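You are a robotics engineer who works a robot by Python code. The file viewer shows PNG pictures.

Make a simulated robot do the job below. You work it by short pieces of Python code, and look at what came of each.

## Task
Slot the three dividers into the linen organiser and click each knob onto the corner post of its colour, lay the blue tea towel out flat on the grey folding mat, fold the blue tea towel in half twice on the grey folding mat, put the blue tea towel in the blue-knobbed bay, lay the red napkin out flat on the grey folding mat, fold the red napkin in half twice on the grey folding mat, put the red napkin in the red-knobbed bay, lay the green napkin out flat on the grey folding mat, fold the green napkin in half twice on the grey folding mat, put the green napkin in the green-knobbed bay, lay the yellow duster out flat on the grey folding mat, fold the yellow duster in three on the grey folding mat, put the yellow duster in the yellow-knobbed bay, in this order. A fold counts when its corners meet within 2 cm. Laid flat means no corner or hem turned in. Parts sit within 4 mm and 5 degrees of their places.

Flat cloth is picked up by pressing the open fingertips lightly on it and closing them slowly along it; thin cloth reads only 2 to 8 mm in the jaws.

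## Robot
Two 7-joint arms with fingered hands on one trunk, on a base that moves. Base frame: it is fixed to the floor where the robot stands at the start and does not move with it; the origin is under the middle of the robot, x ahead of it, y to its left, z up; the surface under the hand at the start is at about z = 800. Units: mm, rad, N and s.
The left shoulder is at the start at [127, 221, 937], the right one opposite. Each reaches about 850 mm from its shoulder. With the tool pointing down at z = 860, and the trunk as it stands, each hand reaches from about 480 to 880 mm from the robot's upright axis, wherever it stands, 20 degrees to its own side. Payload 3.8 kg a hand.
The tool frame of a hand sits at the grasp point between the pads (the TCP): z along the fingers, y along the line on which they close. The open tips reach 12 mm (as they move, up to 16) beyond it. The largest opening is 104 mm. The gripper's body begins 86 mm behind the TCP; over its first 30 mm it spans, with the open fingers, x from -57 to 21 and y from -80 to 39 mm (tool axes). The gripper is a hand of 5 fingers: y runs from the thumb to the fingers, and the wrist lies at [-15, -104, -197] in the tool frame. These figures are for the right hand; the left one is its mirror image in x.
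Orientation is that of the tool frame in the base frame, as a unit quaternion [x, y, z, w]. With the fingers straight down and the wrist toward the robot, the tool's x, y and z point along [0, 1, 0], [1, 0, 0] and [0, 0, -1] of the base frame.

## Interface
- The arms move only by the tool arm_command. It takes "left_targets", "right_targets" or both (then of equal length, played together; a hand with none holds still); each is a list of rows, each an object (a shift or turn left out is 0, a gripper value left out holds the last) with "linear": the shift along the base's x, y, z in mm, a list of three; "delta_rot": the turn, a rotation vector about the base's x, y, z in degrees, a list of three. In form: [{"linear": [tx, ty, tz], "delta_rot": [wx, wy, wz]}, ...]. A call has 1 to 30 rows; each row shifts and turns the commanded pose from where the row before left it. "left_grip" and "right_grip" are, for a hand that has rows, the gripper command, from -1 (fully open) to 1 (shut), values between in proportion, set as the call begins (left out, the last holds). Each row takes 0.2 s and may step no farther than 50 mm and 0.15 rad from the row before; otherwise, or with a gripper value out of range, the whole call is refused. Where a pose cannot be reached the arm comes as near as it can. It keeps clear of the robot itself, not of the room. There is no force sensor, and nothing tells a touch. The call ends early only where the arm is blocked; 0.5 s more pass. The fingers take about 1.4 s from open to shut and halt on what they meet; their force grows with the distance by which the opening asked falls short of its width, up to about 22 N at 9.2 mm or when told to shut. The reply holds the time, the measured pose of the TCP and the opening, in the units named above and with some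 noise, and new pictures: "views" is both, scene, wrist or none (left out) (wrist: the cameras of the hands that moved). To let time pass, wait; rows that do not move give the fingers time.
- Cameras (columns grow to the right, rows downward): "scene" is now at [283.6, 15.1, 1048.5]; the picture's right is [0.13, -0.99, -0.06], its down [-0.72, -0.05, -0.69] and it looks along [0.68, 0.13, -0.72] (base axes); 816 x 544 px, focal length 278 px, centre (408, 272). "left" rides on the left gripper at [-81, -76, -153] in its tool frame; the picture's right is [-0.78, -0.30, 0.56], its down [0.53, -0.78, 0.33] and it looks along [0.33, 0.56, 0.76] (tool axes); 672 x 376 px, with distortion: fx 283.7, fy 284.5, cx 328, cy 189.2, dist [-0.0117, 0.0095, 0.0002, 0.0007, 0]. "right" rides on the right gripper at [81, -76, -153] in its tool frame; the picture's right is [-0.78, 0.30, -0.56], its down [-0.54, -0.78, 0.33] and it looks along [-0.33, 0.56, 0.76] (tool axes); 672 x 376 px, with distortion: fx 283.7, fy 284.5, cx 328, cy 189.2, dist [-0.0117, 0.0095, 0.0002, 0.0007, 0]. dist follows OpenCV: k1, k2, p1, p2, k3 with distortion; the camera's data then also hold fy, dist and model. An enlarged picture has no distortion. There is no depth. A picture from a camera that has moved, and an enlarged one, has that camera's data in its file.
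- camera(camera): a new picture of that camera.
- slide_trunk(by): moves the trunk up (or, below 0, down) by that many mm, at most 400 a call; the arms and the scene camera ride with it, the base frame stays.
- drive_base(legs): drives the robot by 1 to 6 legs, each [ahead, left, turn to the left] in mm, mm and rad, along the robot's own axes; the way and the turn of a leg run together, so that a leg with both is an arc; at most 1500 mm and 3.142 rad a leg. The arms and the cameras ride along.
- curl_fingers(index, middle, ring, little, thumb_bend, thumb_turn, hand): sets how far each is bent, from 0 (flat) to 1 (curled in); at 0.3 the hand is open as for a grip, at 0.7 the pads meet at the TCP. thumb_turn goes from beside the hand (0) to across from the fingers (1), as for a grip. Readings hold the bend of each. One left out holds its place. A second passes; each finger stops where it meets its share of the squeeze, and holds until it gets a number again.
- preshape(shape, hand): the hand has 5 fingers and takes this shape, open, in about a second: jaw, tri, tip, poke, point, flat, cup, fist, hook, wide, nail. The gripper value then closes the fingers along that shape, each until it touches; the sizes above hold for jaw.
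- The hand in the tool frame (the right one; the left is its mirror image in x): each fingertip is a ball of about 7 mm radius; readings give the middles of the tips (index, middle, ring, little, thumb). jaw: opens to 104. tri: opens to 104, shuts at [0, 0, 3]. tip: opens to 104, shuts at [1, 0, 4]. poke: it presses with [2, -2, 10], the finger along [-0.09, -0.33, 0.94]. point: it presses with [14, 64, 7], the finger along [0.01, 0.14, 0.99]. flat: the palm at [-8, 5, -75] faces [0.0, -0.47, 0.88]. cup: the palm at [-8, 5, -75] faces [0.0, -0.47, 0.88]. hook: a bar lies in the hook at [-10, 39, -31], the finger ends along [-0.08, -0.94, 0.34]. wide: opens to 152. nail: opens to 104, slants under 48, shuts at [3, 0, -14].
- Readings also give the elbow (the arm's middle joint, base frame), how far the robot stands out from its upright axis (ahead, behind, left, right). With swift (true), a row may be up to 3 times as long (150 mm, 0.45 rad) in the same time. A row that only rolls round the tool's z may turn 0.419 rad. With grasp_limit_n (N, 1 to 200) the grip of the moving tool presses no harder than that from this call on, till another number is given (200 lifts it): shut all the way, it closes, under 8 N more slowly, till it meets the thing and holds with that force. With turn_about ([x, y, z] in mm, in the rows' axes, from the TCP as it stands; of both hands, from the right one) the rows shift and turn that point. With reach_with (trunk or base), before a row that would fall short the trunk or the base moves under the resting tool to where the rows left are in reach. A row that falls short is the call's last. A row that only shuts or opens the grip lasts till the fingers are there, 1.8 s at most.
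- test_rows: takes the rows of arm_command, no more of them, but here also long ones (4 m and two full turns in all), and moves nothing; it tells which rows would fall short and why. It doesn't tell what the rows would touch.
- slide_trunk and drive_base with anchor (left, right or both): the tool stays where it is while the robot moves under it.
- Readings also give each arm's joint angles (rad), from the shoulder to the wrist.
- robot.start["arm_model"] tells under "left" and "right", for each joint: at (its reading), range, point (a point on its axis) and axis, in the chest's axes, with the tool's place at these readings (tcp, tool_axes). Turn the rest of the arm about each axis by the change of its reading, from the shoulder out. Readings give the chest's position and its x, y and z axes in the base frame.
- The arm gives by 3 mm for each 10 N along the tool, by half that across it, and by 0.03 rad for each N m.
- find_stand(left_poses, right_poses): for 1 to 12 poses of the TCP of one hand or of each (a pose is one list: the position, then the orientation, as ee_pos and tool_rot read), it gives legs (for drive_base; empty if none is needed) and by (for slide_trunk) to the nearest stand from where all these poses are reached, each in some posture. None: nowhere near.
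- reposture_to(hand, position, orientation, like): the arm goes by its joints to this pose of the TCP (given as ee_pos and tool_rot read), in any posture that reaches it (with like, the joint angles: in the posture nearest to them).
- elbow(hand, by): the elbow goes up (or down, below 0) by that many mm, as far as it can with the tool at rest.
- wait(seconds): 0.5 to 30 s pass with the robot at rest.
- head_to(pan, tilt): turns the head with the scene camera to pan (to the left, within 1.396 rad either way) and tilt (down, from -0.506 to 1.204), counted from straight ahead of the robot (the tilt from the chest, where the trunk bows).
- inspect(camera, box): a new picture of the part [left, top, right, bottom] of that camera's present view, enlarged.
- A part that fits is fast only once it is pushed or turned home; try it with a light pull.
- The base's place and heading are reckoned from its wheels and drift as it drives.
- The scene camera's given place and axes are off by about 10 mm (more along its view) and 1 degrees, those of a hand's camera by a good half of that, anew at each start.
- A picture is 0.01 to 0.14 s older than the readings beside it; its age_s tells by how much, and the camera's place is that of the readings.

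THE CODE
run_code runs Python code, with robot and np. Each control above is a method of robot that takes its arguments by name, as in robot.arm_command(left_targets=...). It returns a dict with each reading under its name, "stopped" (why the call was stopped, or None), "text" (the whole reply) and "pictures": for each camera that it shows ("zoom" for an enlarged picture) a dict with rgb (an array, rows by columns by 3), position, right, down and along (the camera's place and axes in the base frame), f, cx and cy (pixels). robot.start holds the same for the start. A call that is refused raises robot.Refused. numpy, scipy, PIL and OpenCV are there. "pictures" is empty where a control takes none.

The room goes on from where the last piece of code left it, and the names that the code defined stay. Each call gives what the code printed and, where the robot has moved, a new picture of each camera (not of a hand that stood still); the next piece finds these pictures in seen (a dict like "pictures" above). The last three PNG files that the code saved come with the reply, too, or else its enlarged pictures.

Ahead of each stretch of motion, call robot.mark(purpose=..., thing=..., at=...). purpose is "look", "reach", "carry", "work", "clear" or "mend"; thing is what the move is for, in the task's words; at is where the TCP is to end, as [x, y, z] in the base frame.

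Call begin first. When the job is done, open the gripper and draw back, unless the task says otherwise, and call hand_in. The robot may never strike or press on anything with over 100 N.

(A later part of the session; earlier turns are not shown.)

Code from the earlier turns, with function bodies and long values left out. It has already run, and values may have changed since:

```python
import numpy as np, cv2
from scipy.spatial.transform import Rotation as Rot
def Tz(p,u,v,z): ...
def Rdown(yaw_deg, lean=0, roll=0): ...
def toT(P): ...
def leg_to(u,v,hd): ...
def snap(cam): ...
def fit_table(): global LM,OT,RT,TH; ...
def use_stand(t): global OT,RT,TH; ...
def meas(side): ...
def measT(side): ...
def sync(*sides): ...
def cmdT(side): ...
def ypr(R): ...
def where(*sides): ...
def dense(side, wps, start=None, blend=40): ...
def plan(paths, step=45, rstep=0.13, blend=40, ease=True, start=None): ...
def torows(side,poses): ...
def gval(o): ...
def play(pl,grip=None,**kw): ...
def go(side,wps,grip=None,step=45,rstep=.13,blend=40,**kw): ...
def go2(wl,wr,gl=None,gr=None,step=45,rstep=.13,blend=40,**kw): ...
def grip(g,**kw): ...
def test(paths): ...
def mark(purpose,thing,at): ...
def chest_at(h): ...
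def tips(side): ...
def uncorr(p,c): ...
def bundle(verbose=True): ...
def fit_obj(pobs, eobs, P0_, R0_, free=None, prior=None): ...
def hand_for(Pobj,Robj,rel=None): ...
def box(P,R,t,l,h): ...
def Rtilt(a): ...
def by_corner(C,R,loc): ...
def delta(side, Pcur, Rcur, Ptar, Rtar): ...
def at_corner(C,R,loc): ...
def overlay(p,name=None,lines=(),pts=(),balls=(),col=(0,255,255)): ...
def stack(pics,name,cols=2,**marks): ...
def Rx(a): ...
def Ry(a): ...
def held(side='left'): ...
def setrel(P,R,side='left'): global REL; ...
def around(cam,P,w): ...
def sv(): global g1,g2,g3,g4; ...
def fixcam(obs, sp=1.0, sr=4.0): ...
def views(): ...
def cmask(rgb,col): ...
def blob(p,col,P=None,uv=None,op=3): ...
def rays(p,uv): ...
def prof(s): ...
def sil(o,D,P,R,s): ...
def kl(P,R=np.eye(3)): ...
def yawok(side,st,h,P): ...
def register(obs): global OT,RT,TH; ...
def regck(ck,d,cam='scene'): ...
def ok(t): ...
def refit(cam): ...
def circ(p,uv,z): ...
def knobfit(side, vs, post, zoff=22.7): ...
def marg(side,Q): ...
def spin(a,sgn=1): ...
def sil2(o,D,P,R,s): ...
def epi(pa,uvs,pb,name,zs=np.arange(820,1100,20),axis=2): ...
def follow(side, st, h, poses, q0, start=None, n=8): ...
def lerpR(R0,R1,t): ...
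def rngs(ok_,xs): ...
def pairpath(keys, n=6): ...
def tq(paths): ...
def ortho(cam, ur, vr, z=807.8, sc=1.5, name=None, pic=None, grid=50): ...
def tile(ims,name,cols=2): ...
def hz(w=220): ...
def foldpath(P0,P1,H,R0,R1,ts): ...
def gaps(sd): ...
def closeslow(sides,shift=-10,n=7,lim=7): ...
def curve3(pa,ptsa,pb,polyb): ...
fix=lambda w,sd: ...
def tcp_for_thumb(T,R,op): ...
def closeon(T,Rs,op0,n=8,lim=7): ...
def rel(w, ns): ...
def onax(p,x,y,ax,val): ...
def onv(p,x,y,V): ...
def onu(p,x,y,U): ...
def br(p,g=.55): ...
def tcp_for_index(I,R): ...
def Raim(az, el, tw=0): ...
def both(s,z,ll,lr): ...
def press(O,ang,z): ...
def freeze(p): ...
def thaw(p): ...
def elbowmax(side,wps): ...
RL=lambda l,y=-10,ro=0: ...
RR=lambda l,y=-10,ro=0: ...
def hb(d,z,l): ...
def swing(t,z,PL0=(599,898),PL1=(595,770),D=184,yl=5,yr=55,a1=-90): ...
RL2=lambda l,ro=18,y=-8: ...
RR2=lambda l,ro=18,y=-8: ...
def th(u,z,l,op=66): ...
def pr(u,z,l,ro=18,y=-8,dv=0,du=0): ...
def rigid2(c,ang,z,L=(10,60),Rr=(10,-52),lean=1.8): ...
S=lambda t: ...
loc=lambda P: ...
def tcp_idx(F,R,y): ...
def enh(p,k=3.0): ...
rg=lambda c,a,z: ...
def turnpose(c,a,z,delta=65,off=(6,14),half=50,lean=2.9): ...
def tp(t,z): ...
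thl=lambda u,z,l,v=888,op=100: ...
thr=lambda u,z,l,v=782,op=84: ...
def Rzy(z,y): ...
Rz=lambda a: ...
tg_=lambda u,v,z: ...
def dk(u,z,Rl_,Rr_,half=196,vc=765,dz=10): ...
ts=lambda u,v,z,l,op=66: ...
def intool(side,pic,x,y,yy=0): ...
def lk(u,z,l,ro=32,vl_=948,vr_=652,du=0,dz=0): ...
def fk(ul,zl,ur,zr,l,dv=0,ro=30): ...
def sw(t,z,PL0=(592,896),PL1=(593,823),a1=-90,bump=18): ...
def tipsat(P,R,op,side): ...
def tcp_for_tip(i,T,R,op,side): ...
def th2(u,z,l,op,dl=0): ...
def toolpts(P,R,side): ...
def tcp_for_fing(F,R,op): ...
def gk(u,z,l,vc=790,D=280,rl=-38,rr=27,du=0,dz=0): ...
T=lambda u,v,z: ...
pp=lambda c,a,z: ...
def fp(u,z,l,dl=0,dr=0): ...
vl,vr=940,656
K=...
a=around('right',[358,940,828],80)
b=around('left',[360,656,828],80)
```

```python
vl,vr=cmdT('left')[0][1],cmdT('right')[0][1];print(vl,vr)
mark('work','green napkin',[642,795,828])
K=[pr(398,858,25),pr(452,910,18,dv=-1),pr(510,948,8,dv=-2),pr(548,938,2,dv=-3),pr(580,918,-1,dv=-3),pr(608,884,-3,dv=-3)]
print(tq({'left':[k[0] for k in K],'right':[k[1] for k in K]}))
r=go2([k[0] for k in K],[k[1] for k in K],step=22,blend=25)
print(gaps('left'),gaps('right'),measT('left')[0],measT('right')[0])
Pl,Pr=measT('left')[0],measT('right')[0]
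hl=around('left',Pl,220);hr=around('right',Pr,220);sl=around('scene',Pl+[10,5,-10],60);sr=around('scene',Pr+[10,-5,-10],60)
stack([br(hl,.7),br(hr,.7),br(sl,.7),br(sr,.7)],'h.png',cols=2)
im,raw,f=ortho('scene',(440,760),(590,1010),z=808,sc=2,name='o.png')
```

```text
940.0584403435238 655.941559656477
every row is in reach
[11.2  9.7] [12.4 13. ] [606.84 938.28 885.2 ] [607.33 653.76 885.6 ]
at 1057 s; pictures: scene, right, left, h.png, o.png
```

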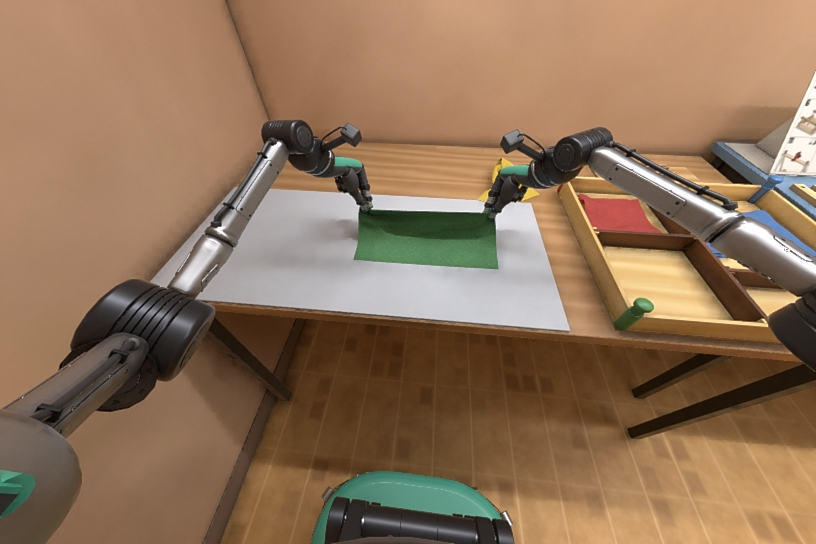

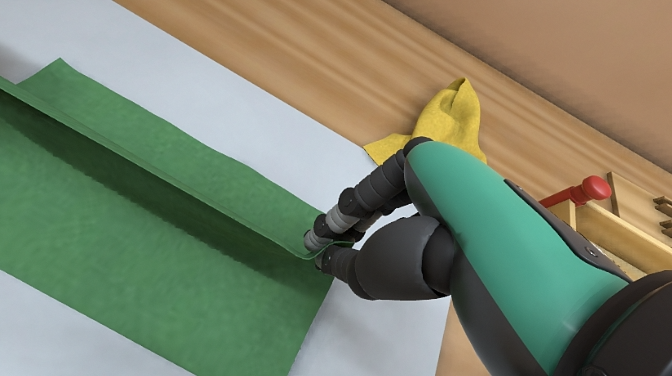

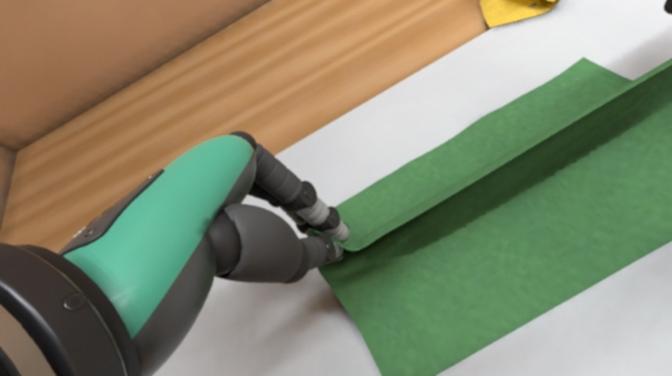

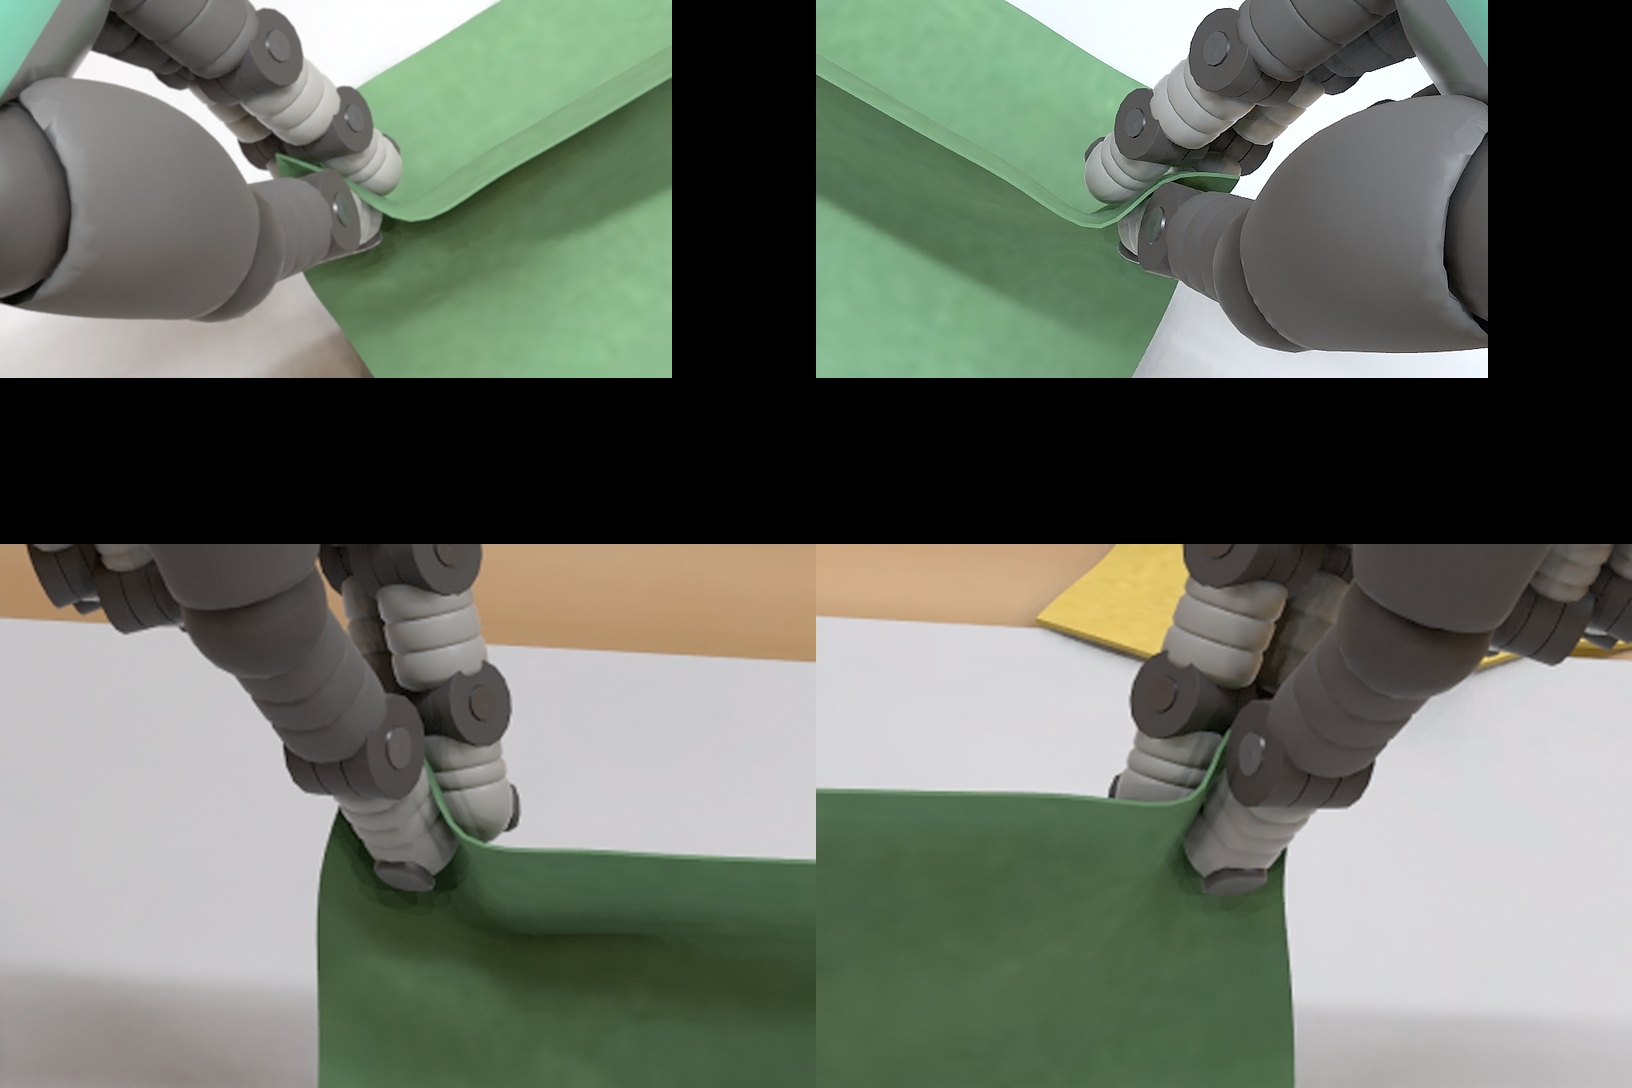

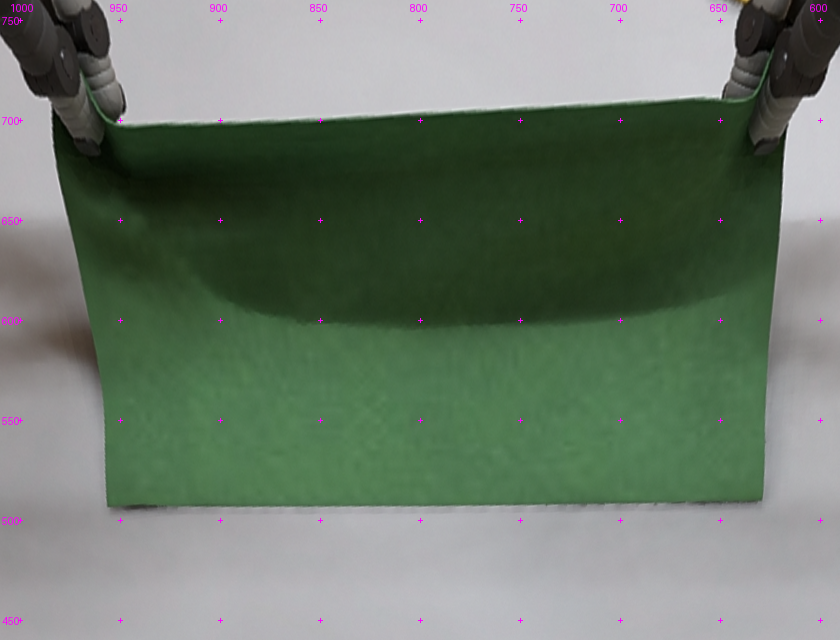

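```python
pL=snap('left');pR=snap('right')
zl=around('left',[668,633,808],60);zr=around('right',[670,954,812],60)
stack([zl,zr],'h.png')
for yy in (-3,0,3): print(intool('left',hl,276,154,yy),intool('right',hr,423,179,yy))
```

```text
[ -6.8  -3.  -32. ] [ -0.9  -3.  -28.3]
[ -3.8   0.  -27. ] [ -4.4  -0.  -23.1]
[ -0.8   3.  -22.1] [ -8.    3.  -17.8]
at 1057 s; pictures: h.png
```

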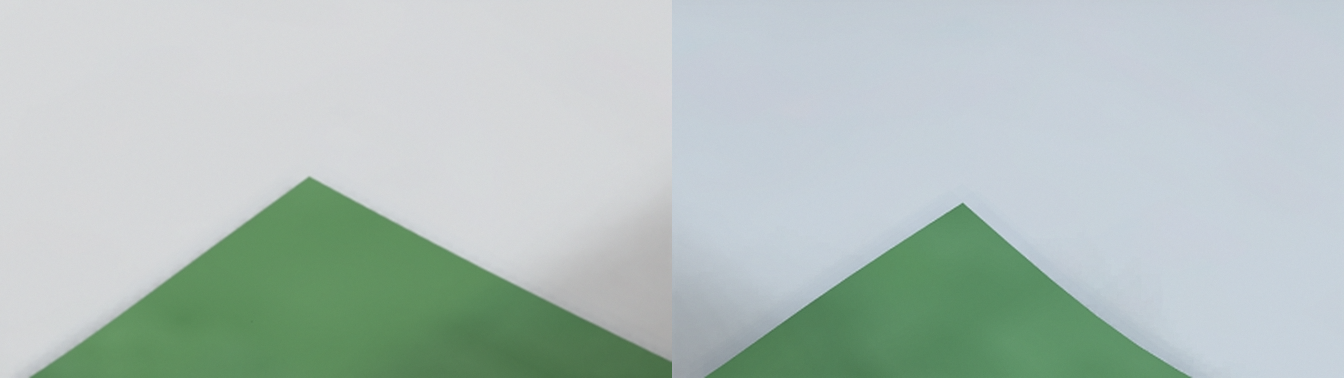

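```python
print(Tz(zl,309,176,807.5),Tz(zr,291,203,813))
def pr2(u,z,l,a=0,b=0,du=0,ro=18):  # a,b: v shifts of left and right
    return ((np.array([u+du,vl+a,z],float),RL2(l,ro)),(np.array([u-du,vr+b,z],float),RR2(l,ro)))
K=[pr2(628,852,-5,-5,-3),pr2(640,828,-5,-6,-3.5)]
r=go2([k[0] for k in K],[k[1] for k in K],step=12,blend=15)
print(gaps('left'),gaps('right'),measT('left')[0],measT('right')[0])
Pl,Pr=measT('left')[0],measT('right')[0]
hl=around('left',Pl,300);hr=around('right',Pr,300);zl=around('left',Pr,90);zr=around('right',Pl,90)
stack([br(hl,.7),br(hr,.7),br(zl,.7),br(zr,.7)],'h.png',cols=2)
im,raw,f=ortho('scene',(440,760),(590,1010),z=810,sc=2,name='o.png')
```

```text
[671.86 632.3  807.5 ] [666.52 954.37 813.  ]
[11.2  9.7] [12.4 13. ] [638.43 933.03 828.3 ] [637.37 651.8  828.7 ]
at 1059 s; pictures: scene, right, left, h.png, o.png
```

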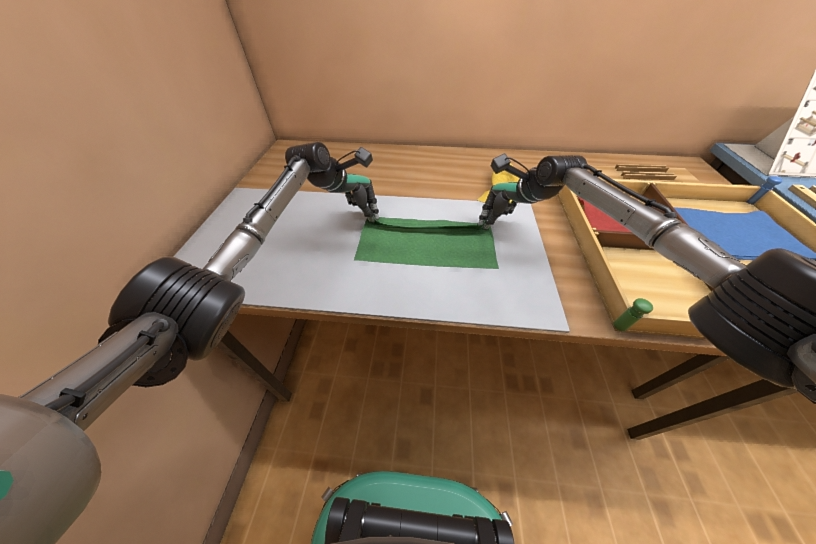

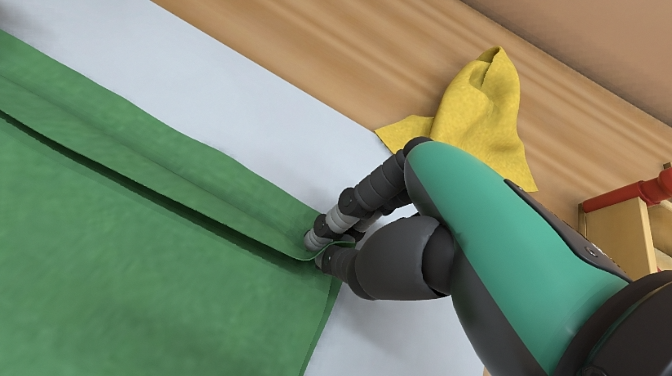

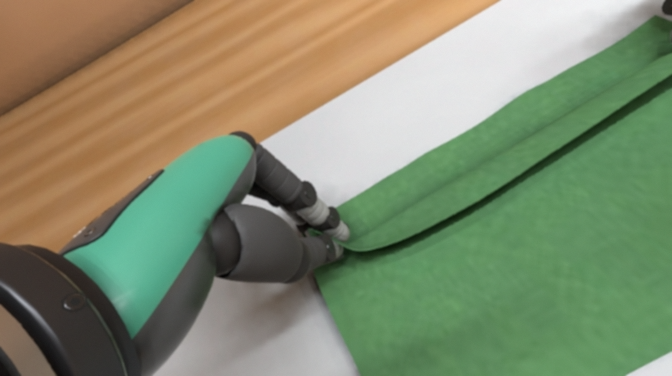

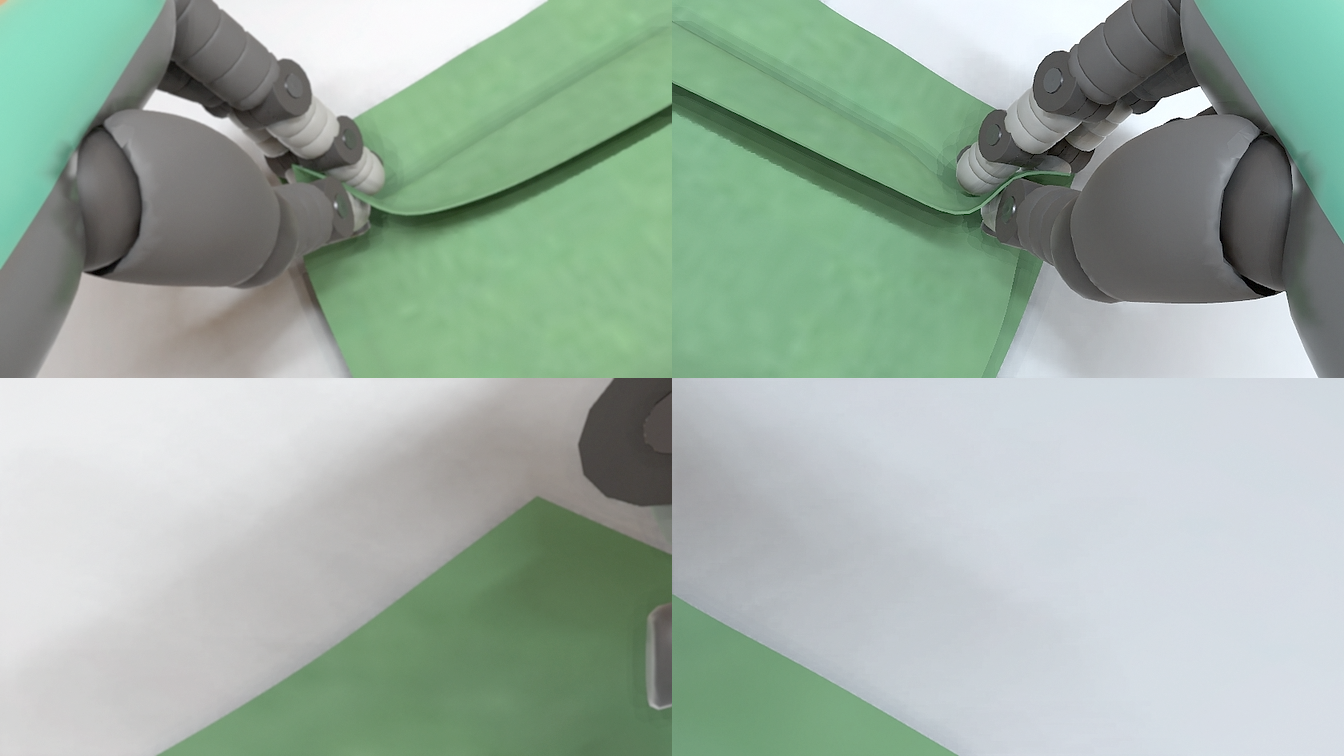

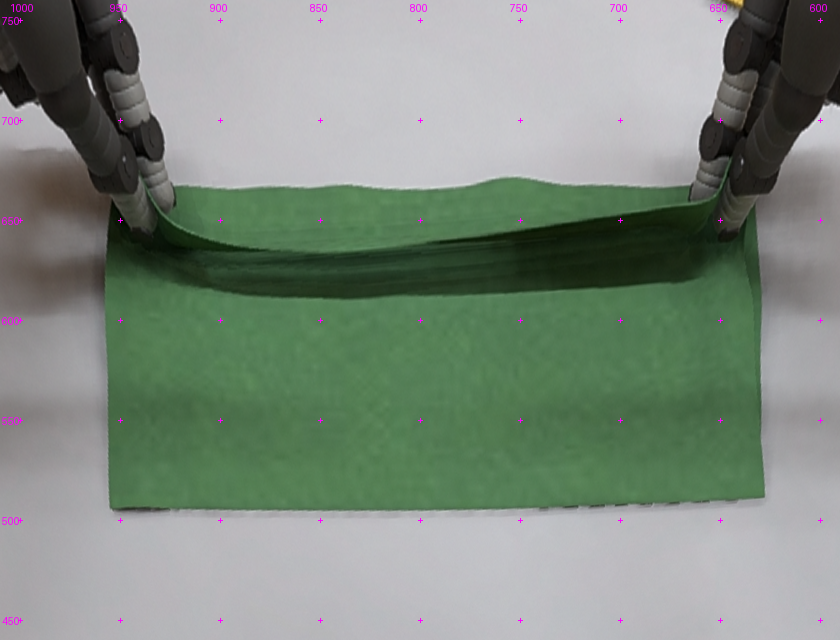

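```python
K=[pr2(644,829,-5.5,-4.5,-4.5,du=1.5),pr2(647.5,829,-6,-4.5,-5,du=2.5)]
print(tq({'left':[k[0] for k in K],'right':[k[1] for k in K]}))
r=play({'left':[k[0] for k in K],'right':[k[1] for k in K]})
print(gaps('left'),gaps('right'),measT('left')[0],measT('right')[0])
im,raw,f=ortho('scene',(440,760),(590,1010),z=810,sc=2,name='o.png')
```

```text
every row is in reach
[11.2  9.7] [12.4 13. ] [648.6  935.35 829.2 ] [644.85 651.31 831.3 ]
at 1060 s; pictures: scene, right, left, o.png
```

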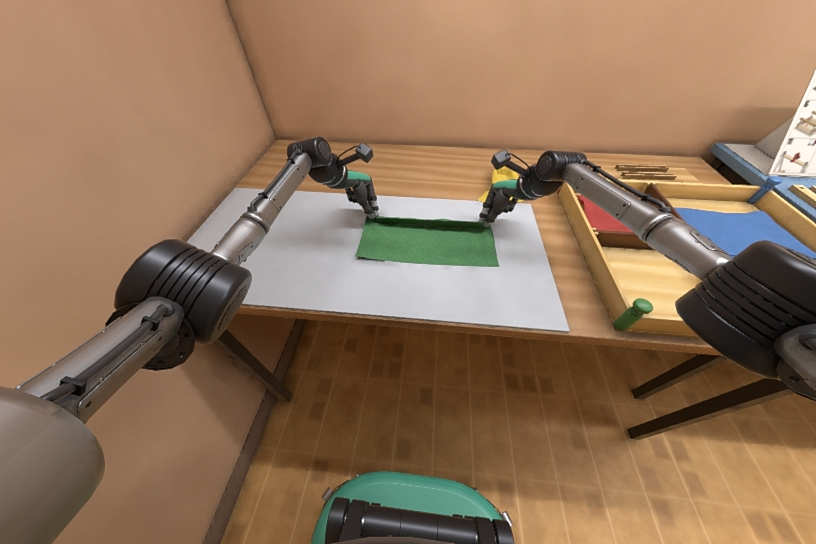

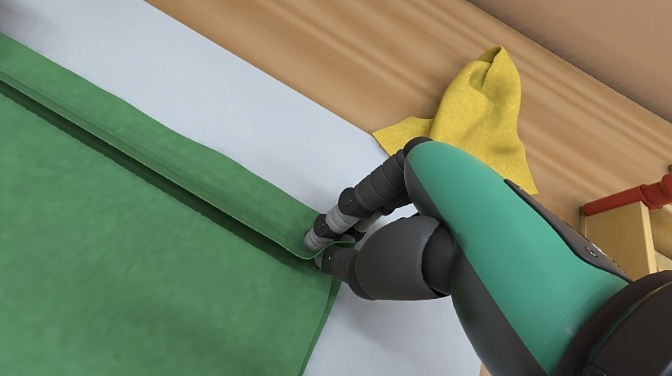

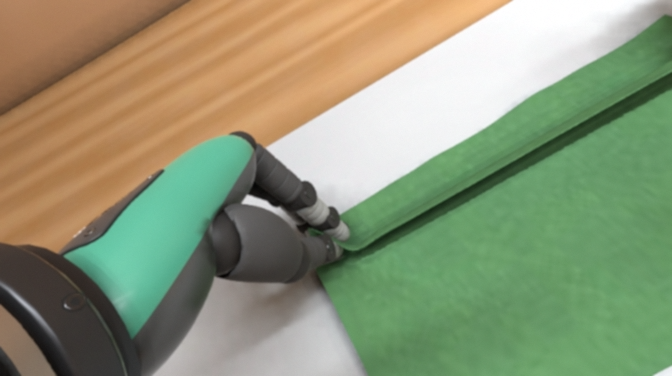

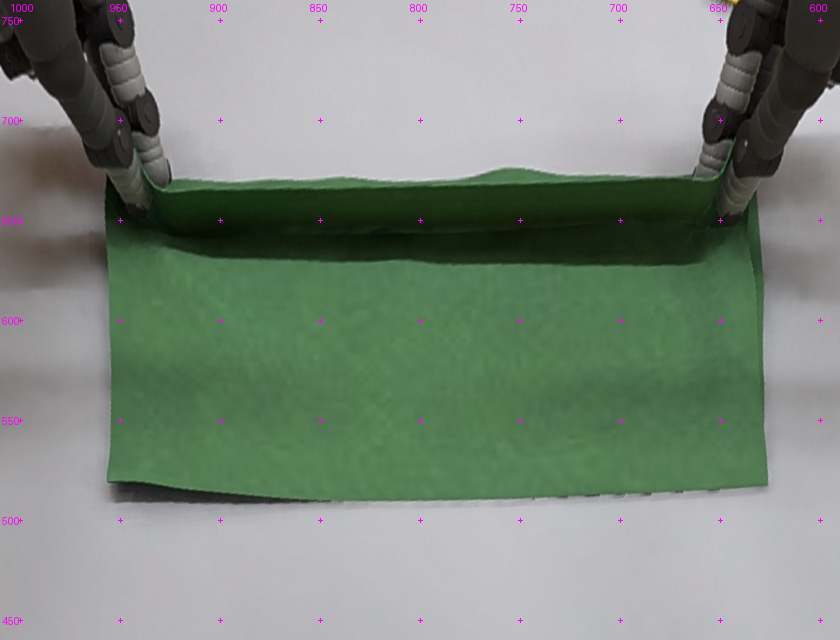

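```python
op=26
def ths(u,z,l,a=-4.5,b=-5,du=1): return (tcp_for_thumb([u+du,vl+a,z],RL2(l),op),RL2(l)),(tcp_for_thumb([u-du,vr+b,z],RR2(l),op),RR2(l))
K=[pr2(650,828.5,-5,-4.5,-5,du=2),pr2(656,828,-3,-4.5,-5,du=1.5),ths(643,824,0),ths(650,823,4),ths(658,822,8),ths(666,822,12),ths(672,824,15),ths(675,832,17),ths(672,846,17)]
print([k[0][0].round() for k in K])
print(tq({'left':[k[0] for k in K],'right':[k[1] for k in K]}))
```

```text
[array([652., 936., 828.]), array([658., 936., 828.]), array([664., 934., 827.]), array([671., 934., 827.]), array([679., 934., 827.]), array([686., 934., 829.]), array([692., 934., 832.]), array([695., 934., 840.]), array([692., 934., 854.])]
every row is in reach
at 1060 s; pictures: scene
```

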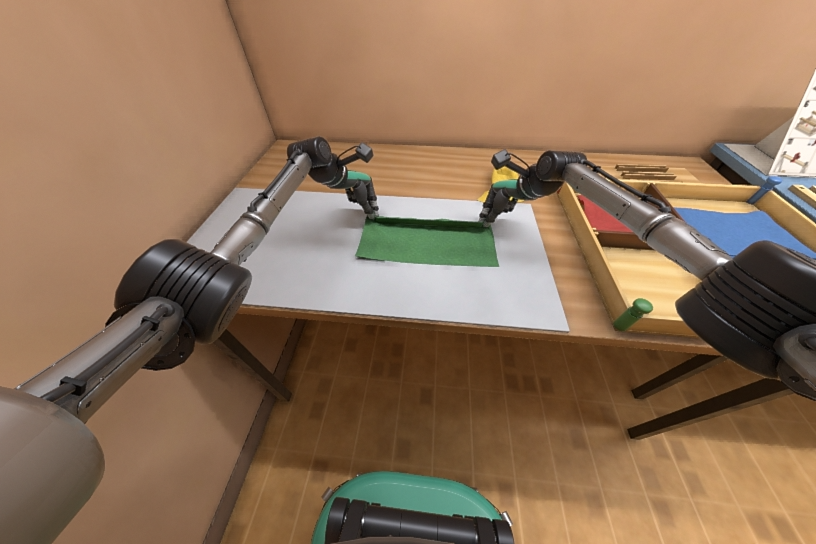

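```python
K=[(cmdT('left'),cmdT('right'))]+K
r=play({'left':[k[0] for k in K],'right':[k[1] for k in K]},{'left':op,'right':op},grasp_limit_n=200)
hl=around('left',[665,940,812],240);hr=around('right',[665,650,812],240);sl=around('scene',[665,940,812],60);sr=around('scene',[665,650,812],60)
stack([br(hl,.7),br(hr,.7),br(sl,.7),br(sr,.7)],'h.png',cols=2)
im,raw,f=ortho('scene',(440,760),(590,1010),z=810,sc=2,name='o.png')
```

```text
at 1064 s; pictures: scene, right, left, h.png, o.png
```

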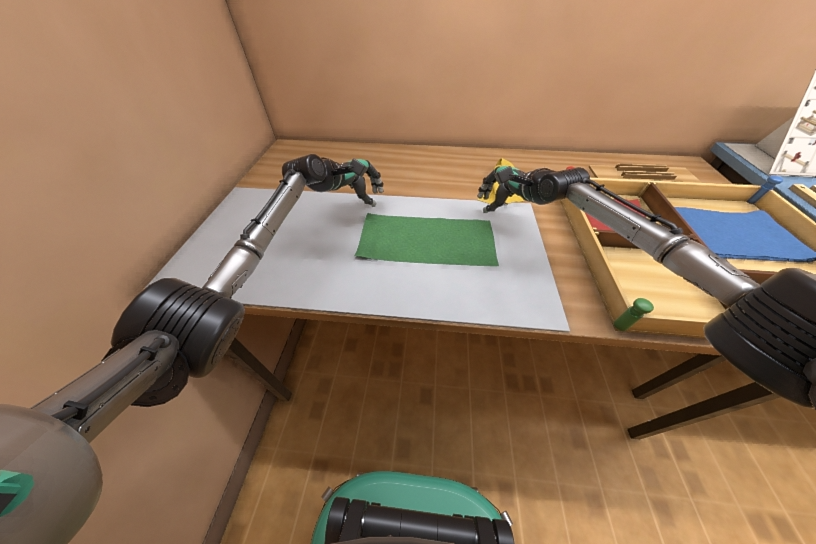

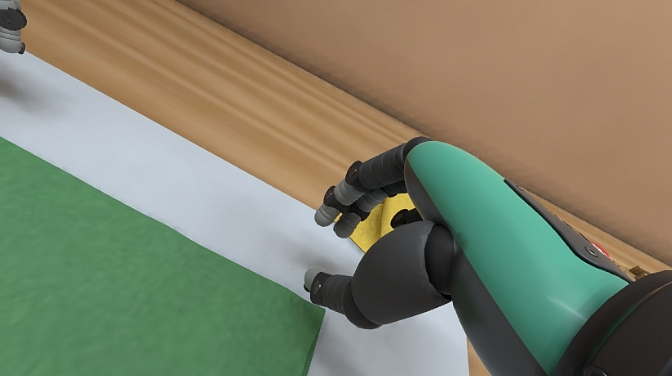

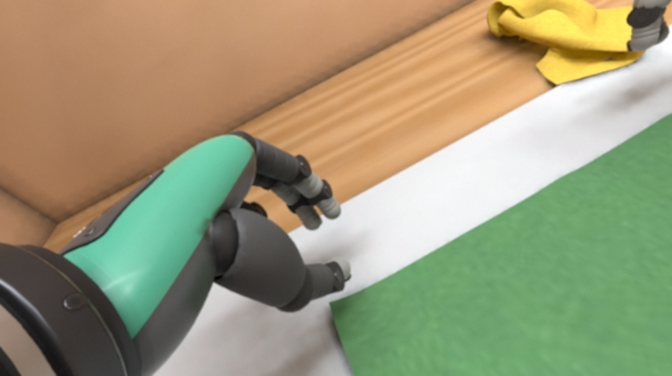

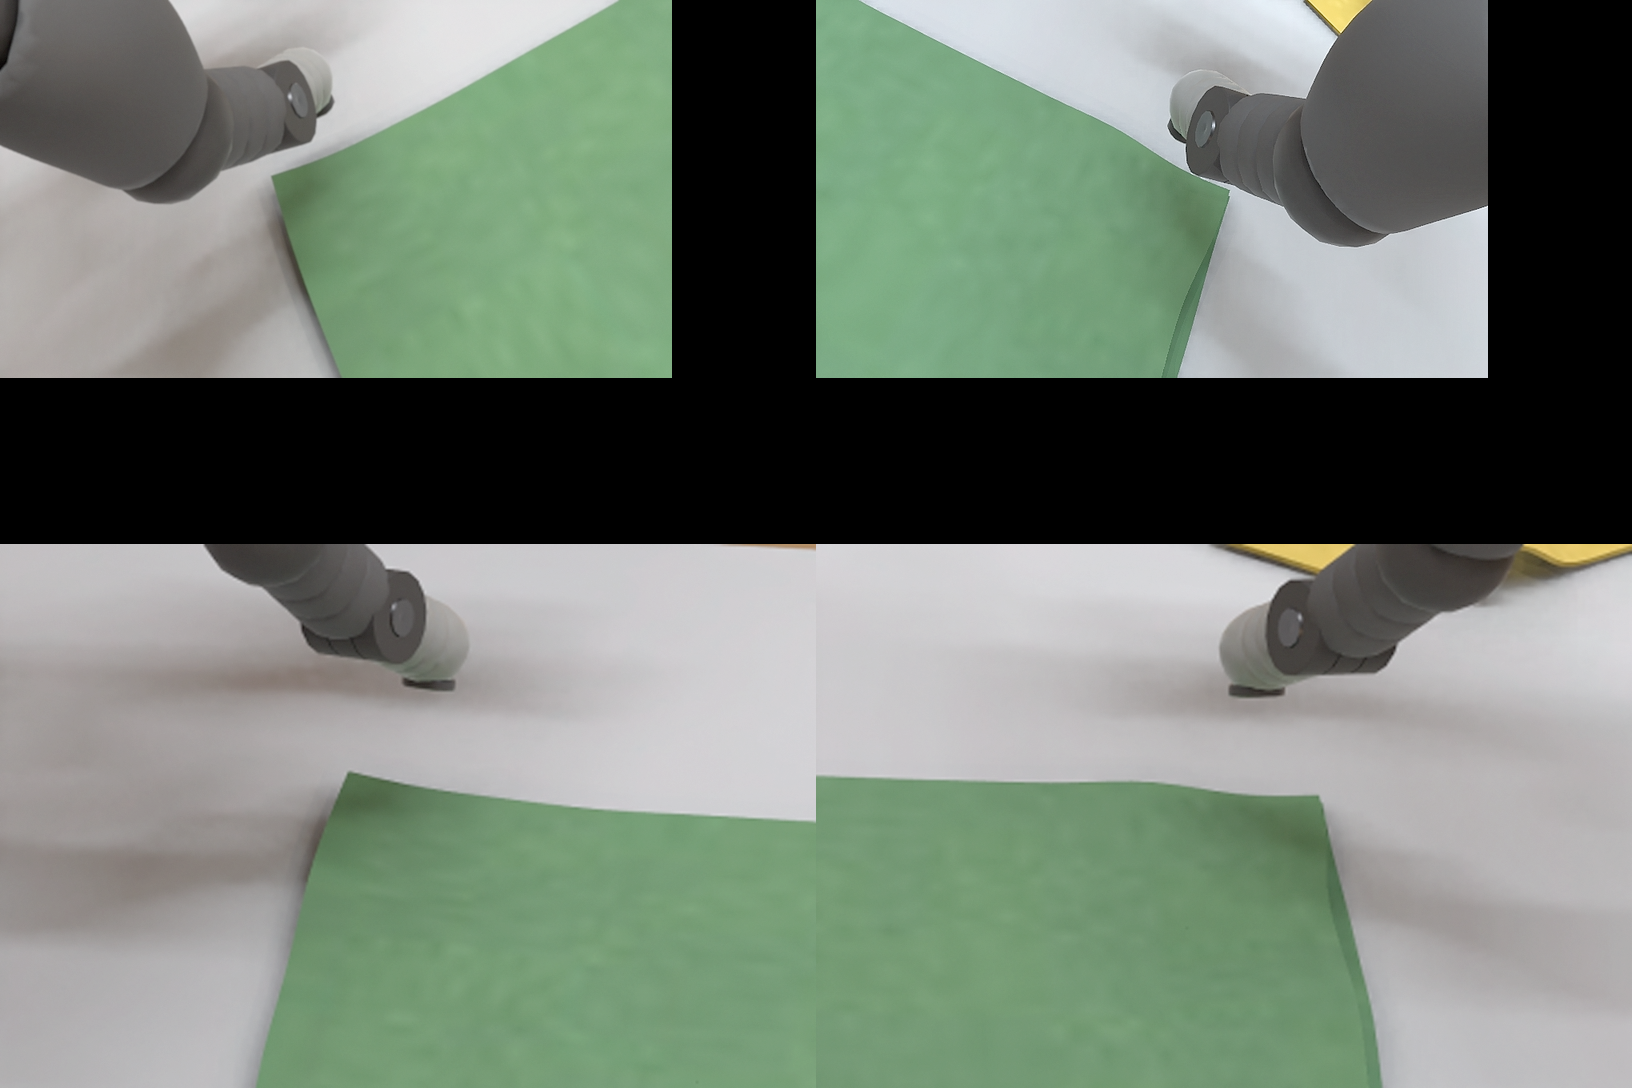

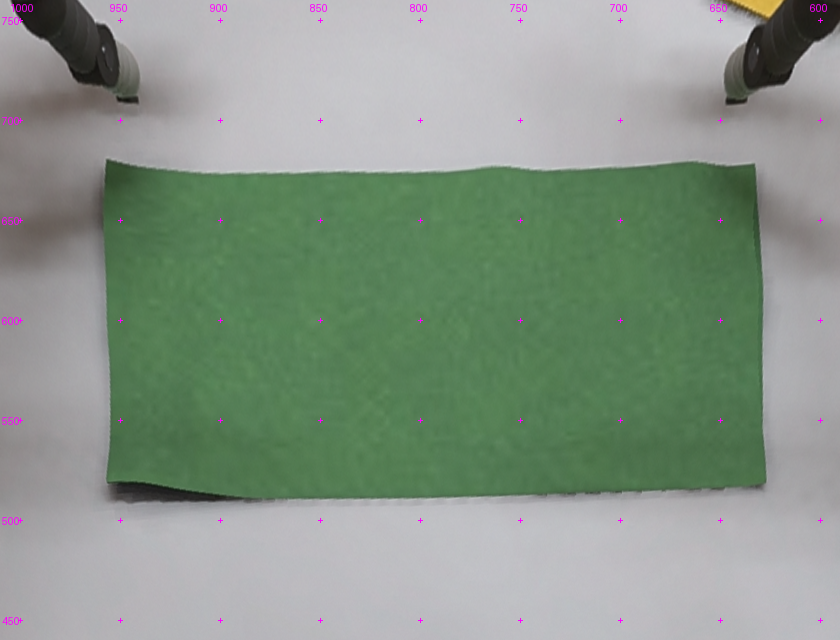

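```python
def stripcorners(t,PL0,PL1,a1=-90,bump=18,C=[(676,956),(678,632),(517,627),(512,956)]):
    (Pl0,_),_2=sw(0,816,PL0,PL1,a1,bump);(Pl,_),_2=sw(t,816,PL0,PL1,a1,bump)
    a=np.radians(a1*t);M=np.array([[np.cos(a),-np.sin(a)],[np.sin(a),np.cos(a)]])
    return np.round([Pl[:2]+M@(np.array(c)-Pl0[:2]) for c in C])
for t in (0,.25,.5,.75,1):
    (Pl,Rl),(Pr,Rr_)=sw(t,816.8);print(t,Pl.round(),Pr.round(),stripcorners(t,(592,896),(593,823)).tolist())
print(tipsat(*sw(0,816.8)[0],56,'left'),tipsat(*sw(0,816.8)[1],56,'right'))
```

```text
0 [592. 896. 817.] [592. 714. 816.] [[676.0, 956.0], [678.0, 632.0], [517.0, 627.0], [512.0, 956.0]]
0.25 [596. 878. 817.] [526. 710. 816.] [[696.0, 901.0], [574.0, 601.0], [424.0, 658.0], [545.0, 964.0]]
0.5 [605. 860. 817.] [477. 731. 816.] [[707.0, 843.0], [479.0, 612.0], [362.0, 722.0], [591.0, 958.0]]
0.75 [610. 841. 817.] [442. 772. 816.] [[698.0, 787.0], [399.0, 661.0], [333.0, 808.0], [635.0, 938.0]]
1 [593. 823. 817.] [411. 823. 816.] [[653.0, 739.0], [329.0, 737.0], [324.0, 898.0], [653.0, 903.0]]
[[626.2 905.3 812.9]
 [619.  920.7 811.9]
 [559.8 881.  815. ]] [[605.4 746.8 812.4]
 [619.8 737.8 811.4]
 [573.2 683.8 814.5]]
at 1064 s; pictures: none, as the robot has not moved
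```

```python
PL0,PL1,a1=(595,882),(597,823),-90.5;zz=815.8
sg=lambda t,z:sw(t,z,PL0,PL1,a1,16)
for t in (0,.5,.75,.9,1): print(t,stripcorners(t,PL0,PL1,a1,16).tolist())
pre=[sg(0,858),sg(0,838)]
n=22
K=[sg(0,z) for z in (828,821,zz,zz)]+[sg(S((i+1)/n),zz) for i in range(n)]+[sg(1,zz)]
print(tq({'left':[k[0] for k in pre+K[:1]+K[3::2]],'right':[k[1] for k in pre+K[:1]+K[3::2]]}),elbowmax('left',[k[0] for k in pre+K[3::2]]).max())
mark('reach','green napkin',[595,791,816])
r=go2([k[0] for k in pre],[k[1] for k in pre],gl=56,gr=56,step=25,blend=15)
print(np.round(toT(tips('left')),1)[[0,1,4]],np.round(toT(tips('right')),1)[[0,1,4]])
```

```text
0 [[676.0, 956.0], [678.0, 632.0], [517.0, 627.0], [512.0, 956.0]]
0.5 [[717.0, 847.0], [488.0, 618.0], [371.0, 728.0], [601.0, 964.0]]
0.75 [[711.0, 791.0], [412.0, 667.0], [347.0, 814.0], [649.0, 943.0]]
0.9 [[691.0, 760.0], [371.0, 710.0], [342.0, 868.0], [667.0, 922.0]]
1 [[670.0, 741.0], [346.0, 742.0], [343.0, 903.0], [672.0, 905.0]]
every row is in reach 290.0
[[627.1 887.8 833.2]
 [619.9 903.9 834.4]
 [559.7 866.5 836.1]] [[605.2 733.4 833.5]
 [619.9 724.8 833.5]
 [574.7 669.8 836.9]]
at 1066 s; pictures: scene, right, left
```

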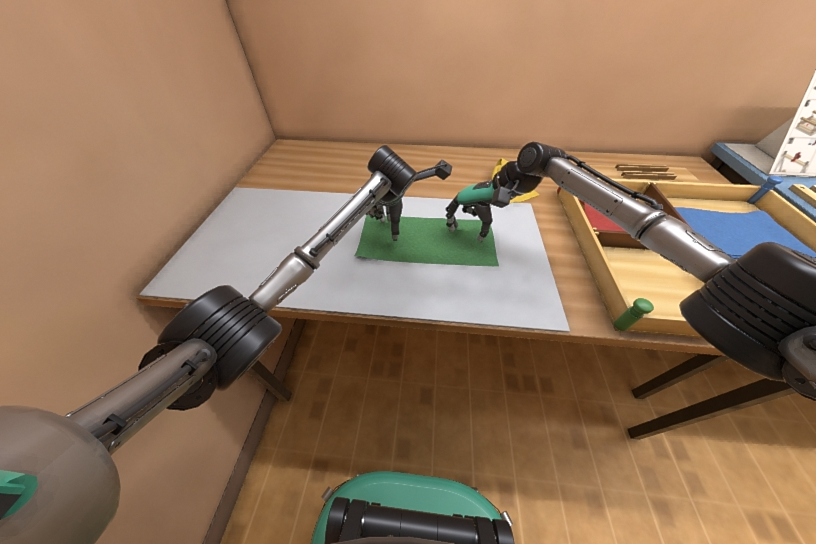

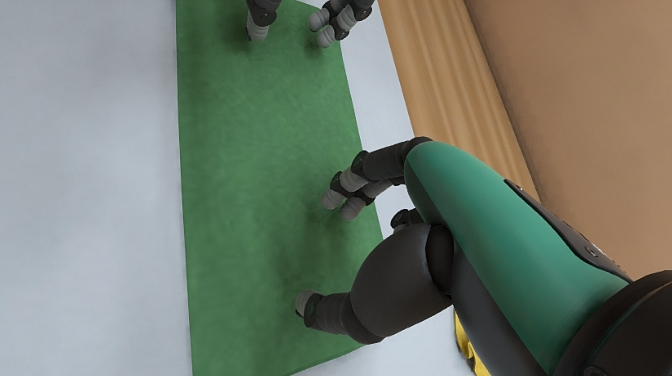

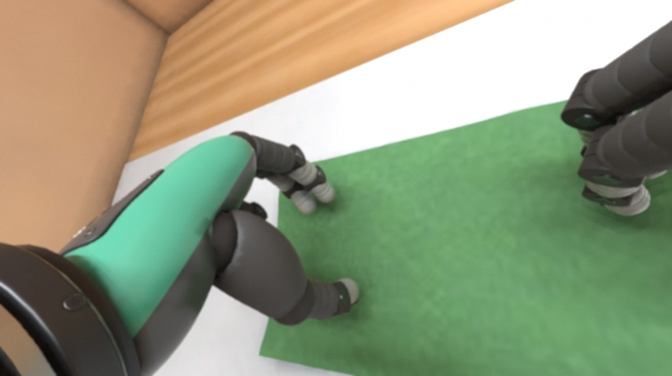

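```python
mark('work','green napkin',[506,823,816])
r=play({'left':[k[0] for k in K],'right':[k[1] for k in K]})
print(np.round(toT(tips('left')),1)[[0,1,4]],np.round(toT(tips('right')),1)[[0,1,4]])
im,raw,f=ortho('scene',(320,720),(660,1000),z=810,sc=2,name='o.png')
```

```text
[[602.8 788.5 813.4]
 [618.2 796.  814.6]
 [581.3 856.5 815.9]] [[446.  812.4 815.2]
 [436.4 797.3 814.8]
 [381.9 843.  817.3]]
at 1072 s; pictures: scene, right, left, o.png
```

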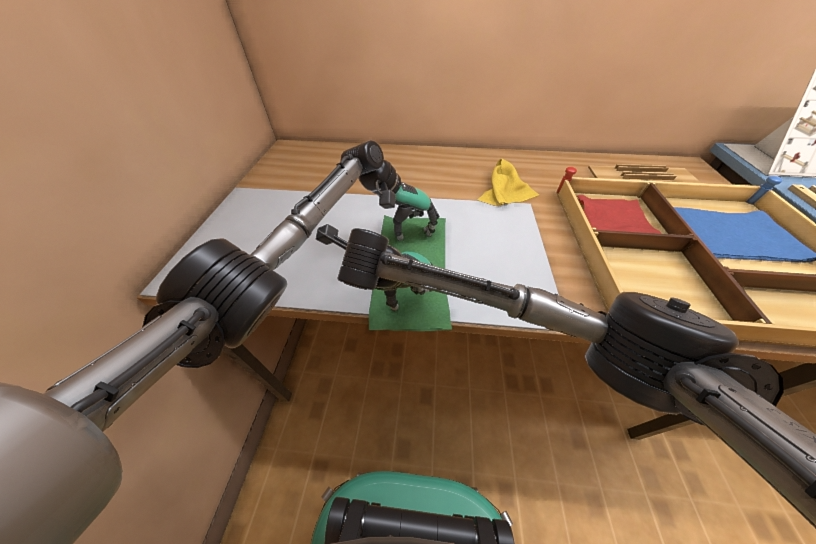

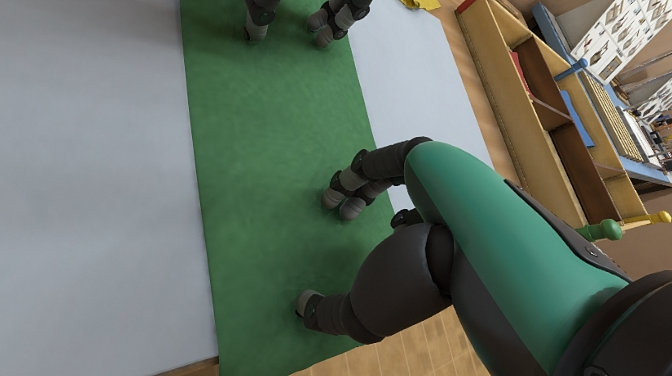

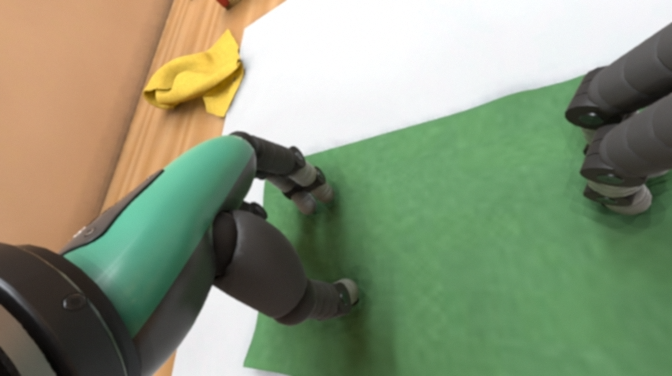

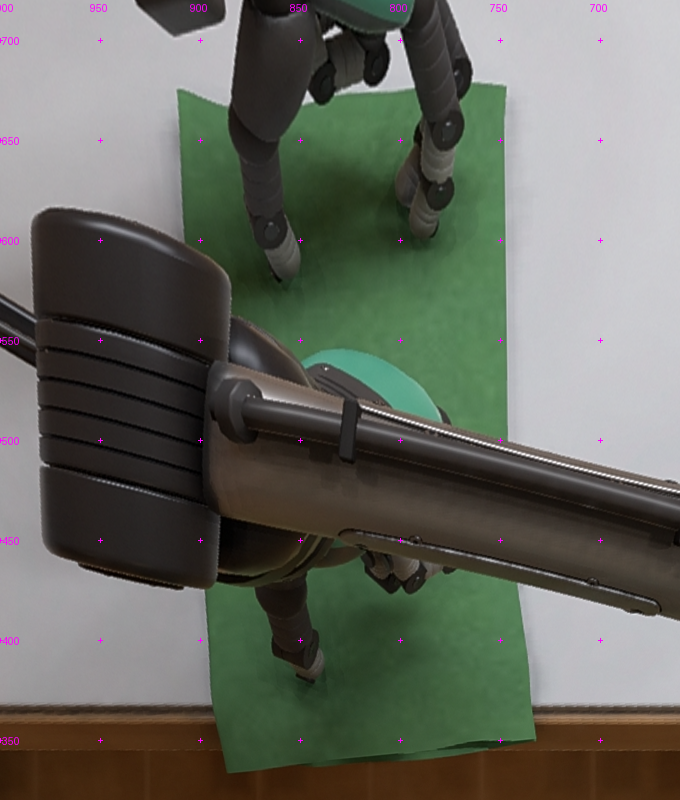

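```python
(Pl,Rl),(Pr,Rr_)=sg(1,zz);cc=(Pl+Pr)/2
def ro_(a,z,du=0):
    M=Rot.from_euler('z',a,degrees=True).as_matrix();d=np.array([du,0,z-zz])
    return (cc+M@(Pl-cc)+d,M@Rl),(cc+M@(Pr-cc)+d,M@Rr_)
K=[ro_(-1.2,zz),ro_(-2.8,zz),ro_(-3,zz),ro_(-3,zz),ro_(-3,819),ro_(-3,825),ro_(-3,836)]
r=play({'left':[k[0] for k in K],'right':[k[1] for k in K]})
vl,vr=880,766
mark('reach','green napkin',[343,823,811])
op=66
wl=[([540,900,880],Rdown(-40,5,-10)),([420,905,872],Rdown(-15,14,-18)),th(322,826,26,op)[0],th(312,802,36,op)[0],th(314,774,43,op)[0]]
wr=[([400,785,868],Rdown(-12,4,8)),([385,765,866],Rdown(4,14,18)),th(322,826,26,op)[1],th(312,802,36,op)[1],th(314,774,43,op)[1]]
print(tq({'left':wl,'right':wr}))
def mind(wl,wr):
    pl=plan({'left':wl,'right':wr},25,.13,20);out=[]
    for (a,Ra),(b,Rb) in zip(pl['left'],pl['right']):
        A=toolpts(a,Ra,'left');B=toolpts(b,Rb,'right');A['t']=a;B['t']=b
        out.append(min((round(np.linalg.norm(A[i]-B[j])),i,j) for i in A for j in B if 't' not in (i,j)))
    return out
print(mind(wl,wr))
```

```text
every row is in reach
[(115, 'cam', 'cam'), (105, 'cam', 'cam'), (102, 'cam', 'cam'), (109, 'cam', 'cam'), (121, 'cam', 'cam'), (117, 'cam', 'cam'), (114, 'cam', 'cam'), (114, 'cam', 'cam'), (117, 'cam', 'cam'), (119, 'cam', 'cam'), (111, 'cam', 'cam'), (99, 'cam', 'cam'), (89, 'cam', 'cam'), (92, 'cam', 'cam'), (96, 'cam', 'cam'), (96, 'cam', 'cam')]
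at 1074 s; pictures: scene, right, left
```

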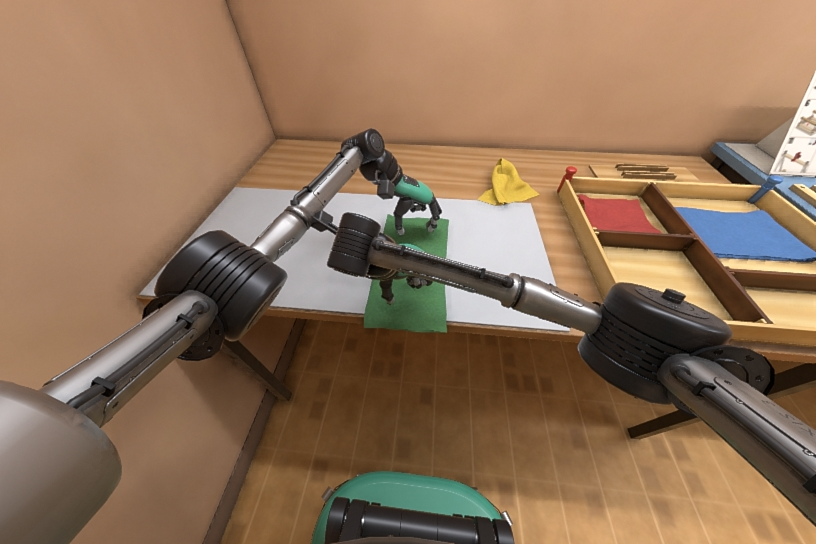

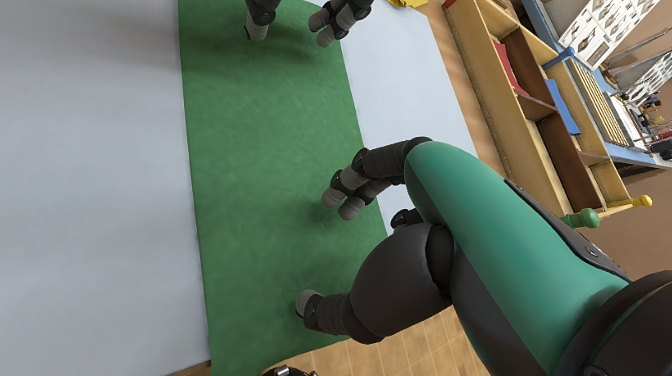

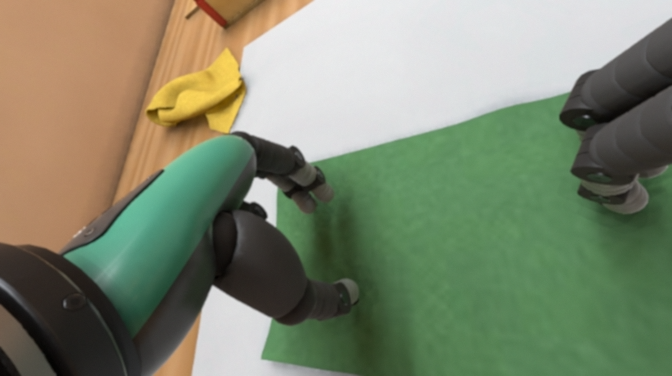

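```python
r=go2(wl,wr,gl=op,gr=op,step=25,blend=20)
hl,hr=hz(260);s=around('scene',[350,823,800],130)
stack([br(hl,.7),br(hr,.7),br(s,.7)],'h.png',cols=2)
im,raw,f=ortho('scene',(320,720),(660,1000),z=810,sc=2,name='o.png')
```

```text
at 1078 s; pictures: scene, right, left, h.png, o.png
```

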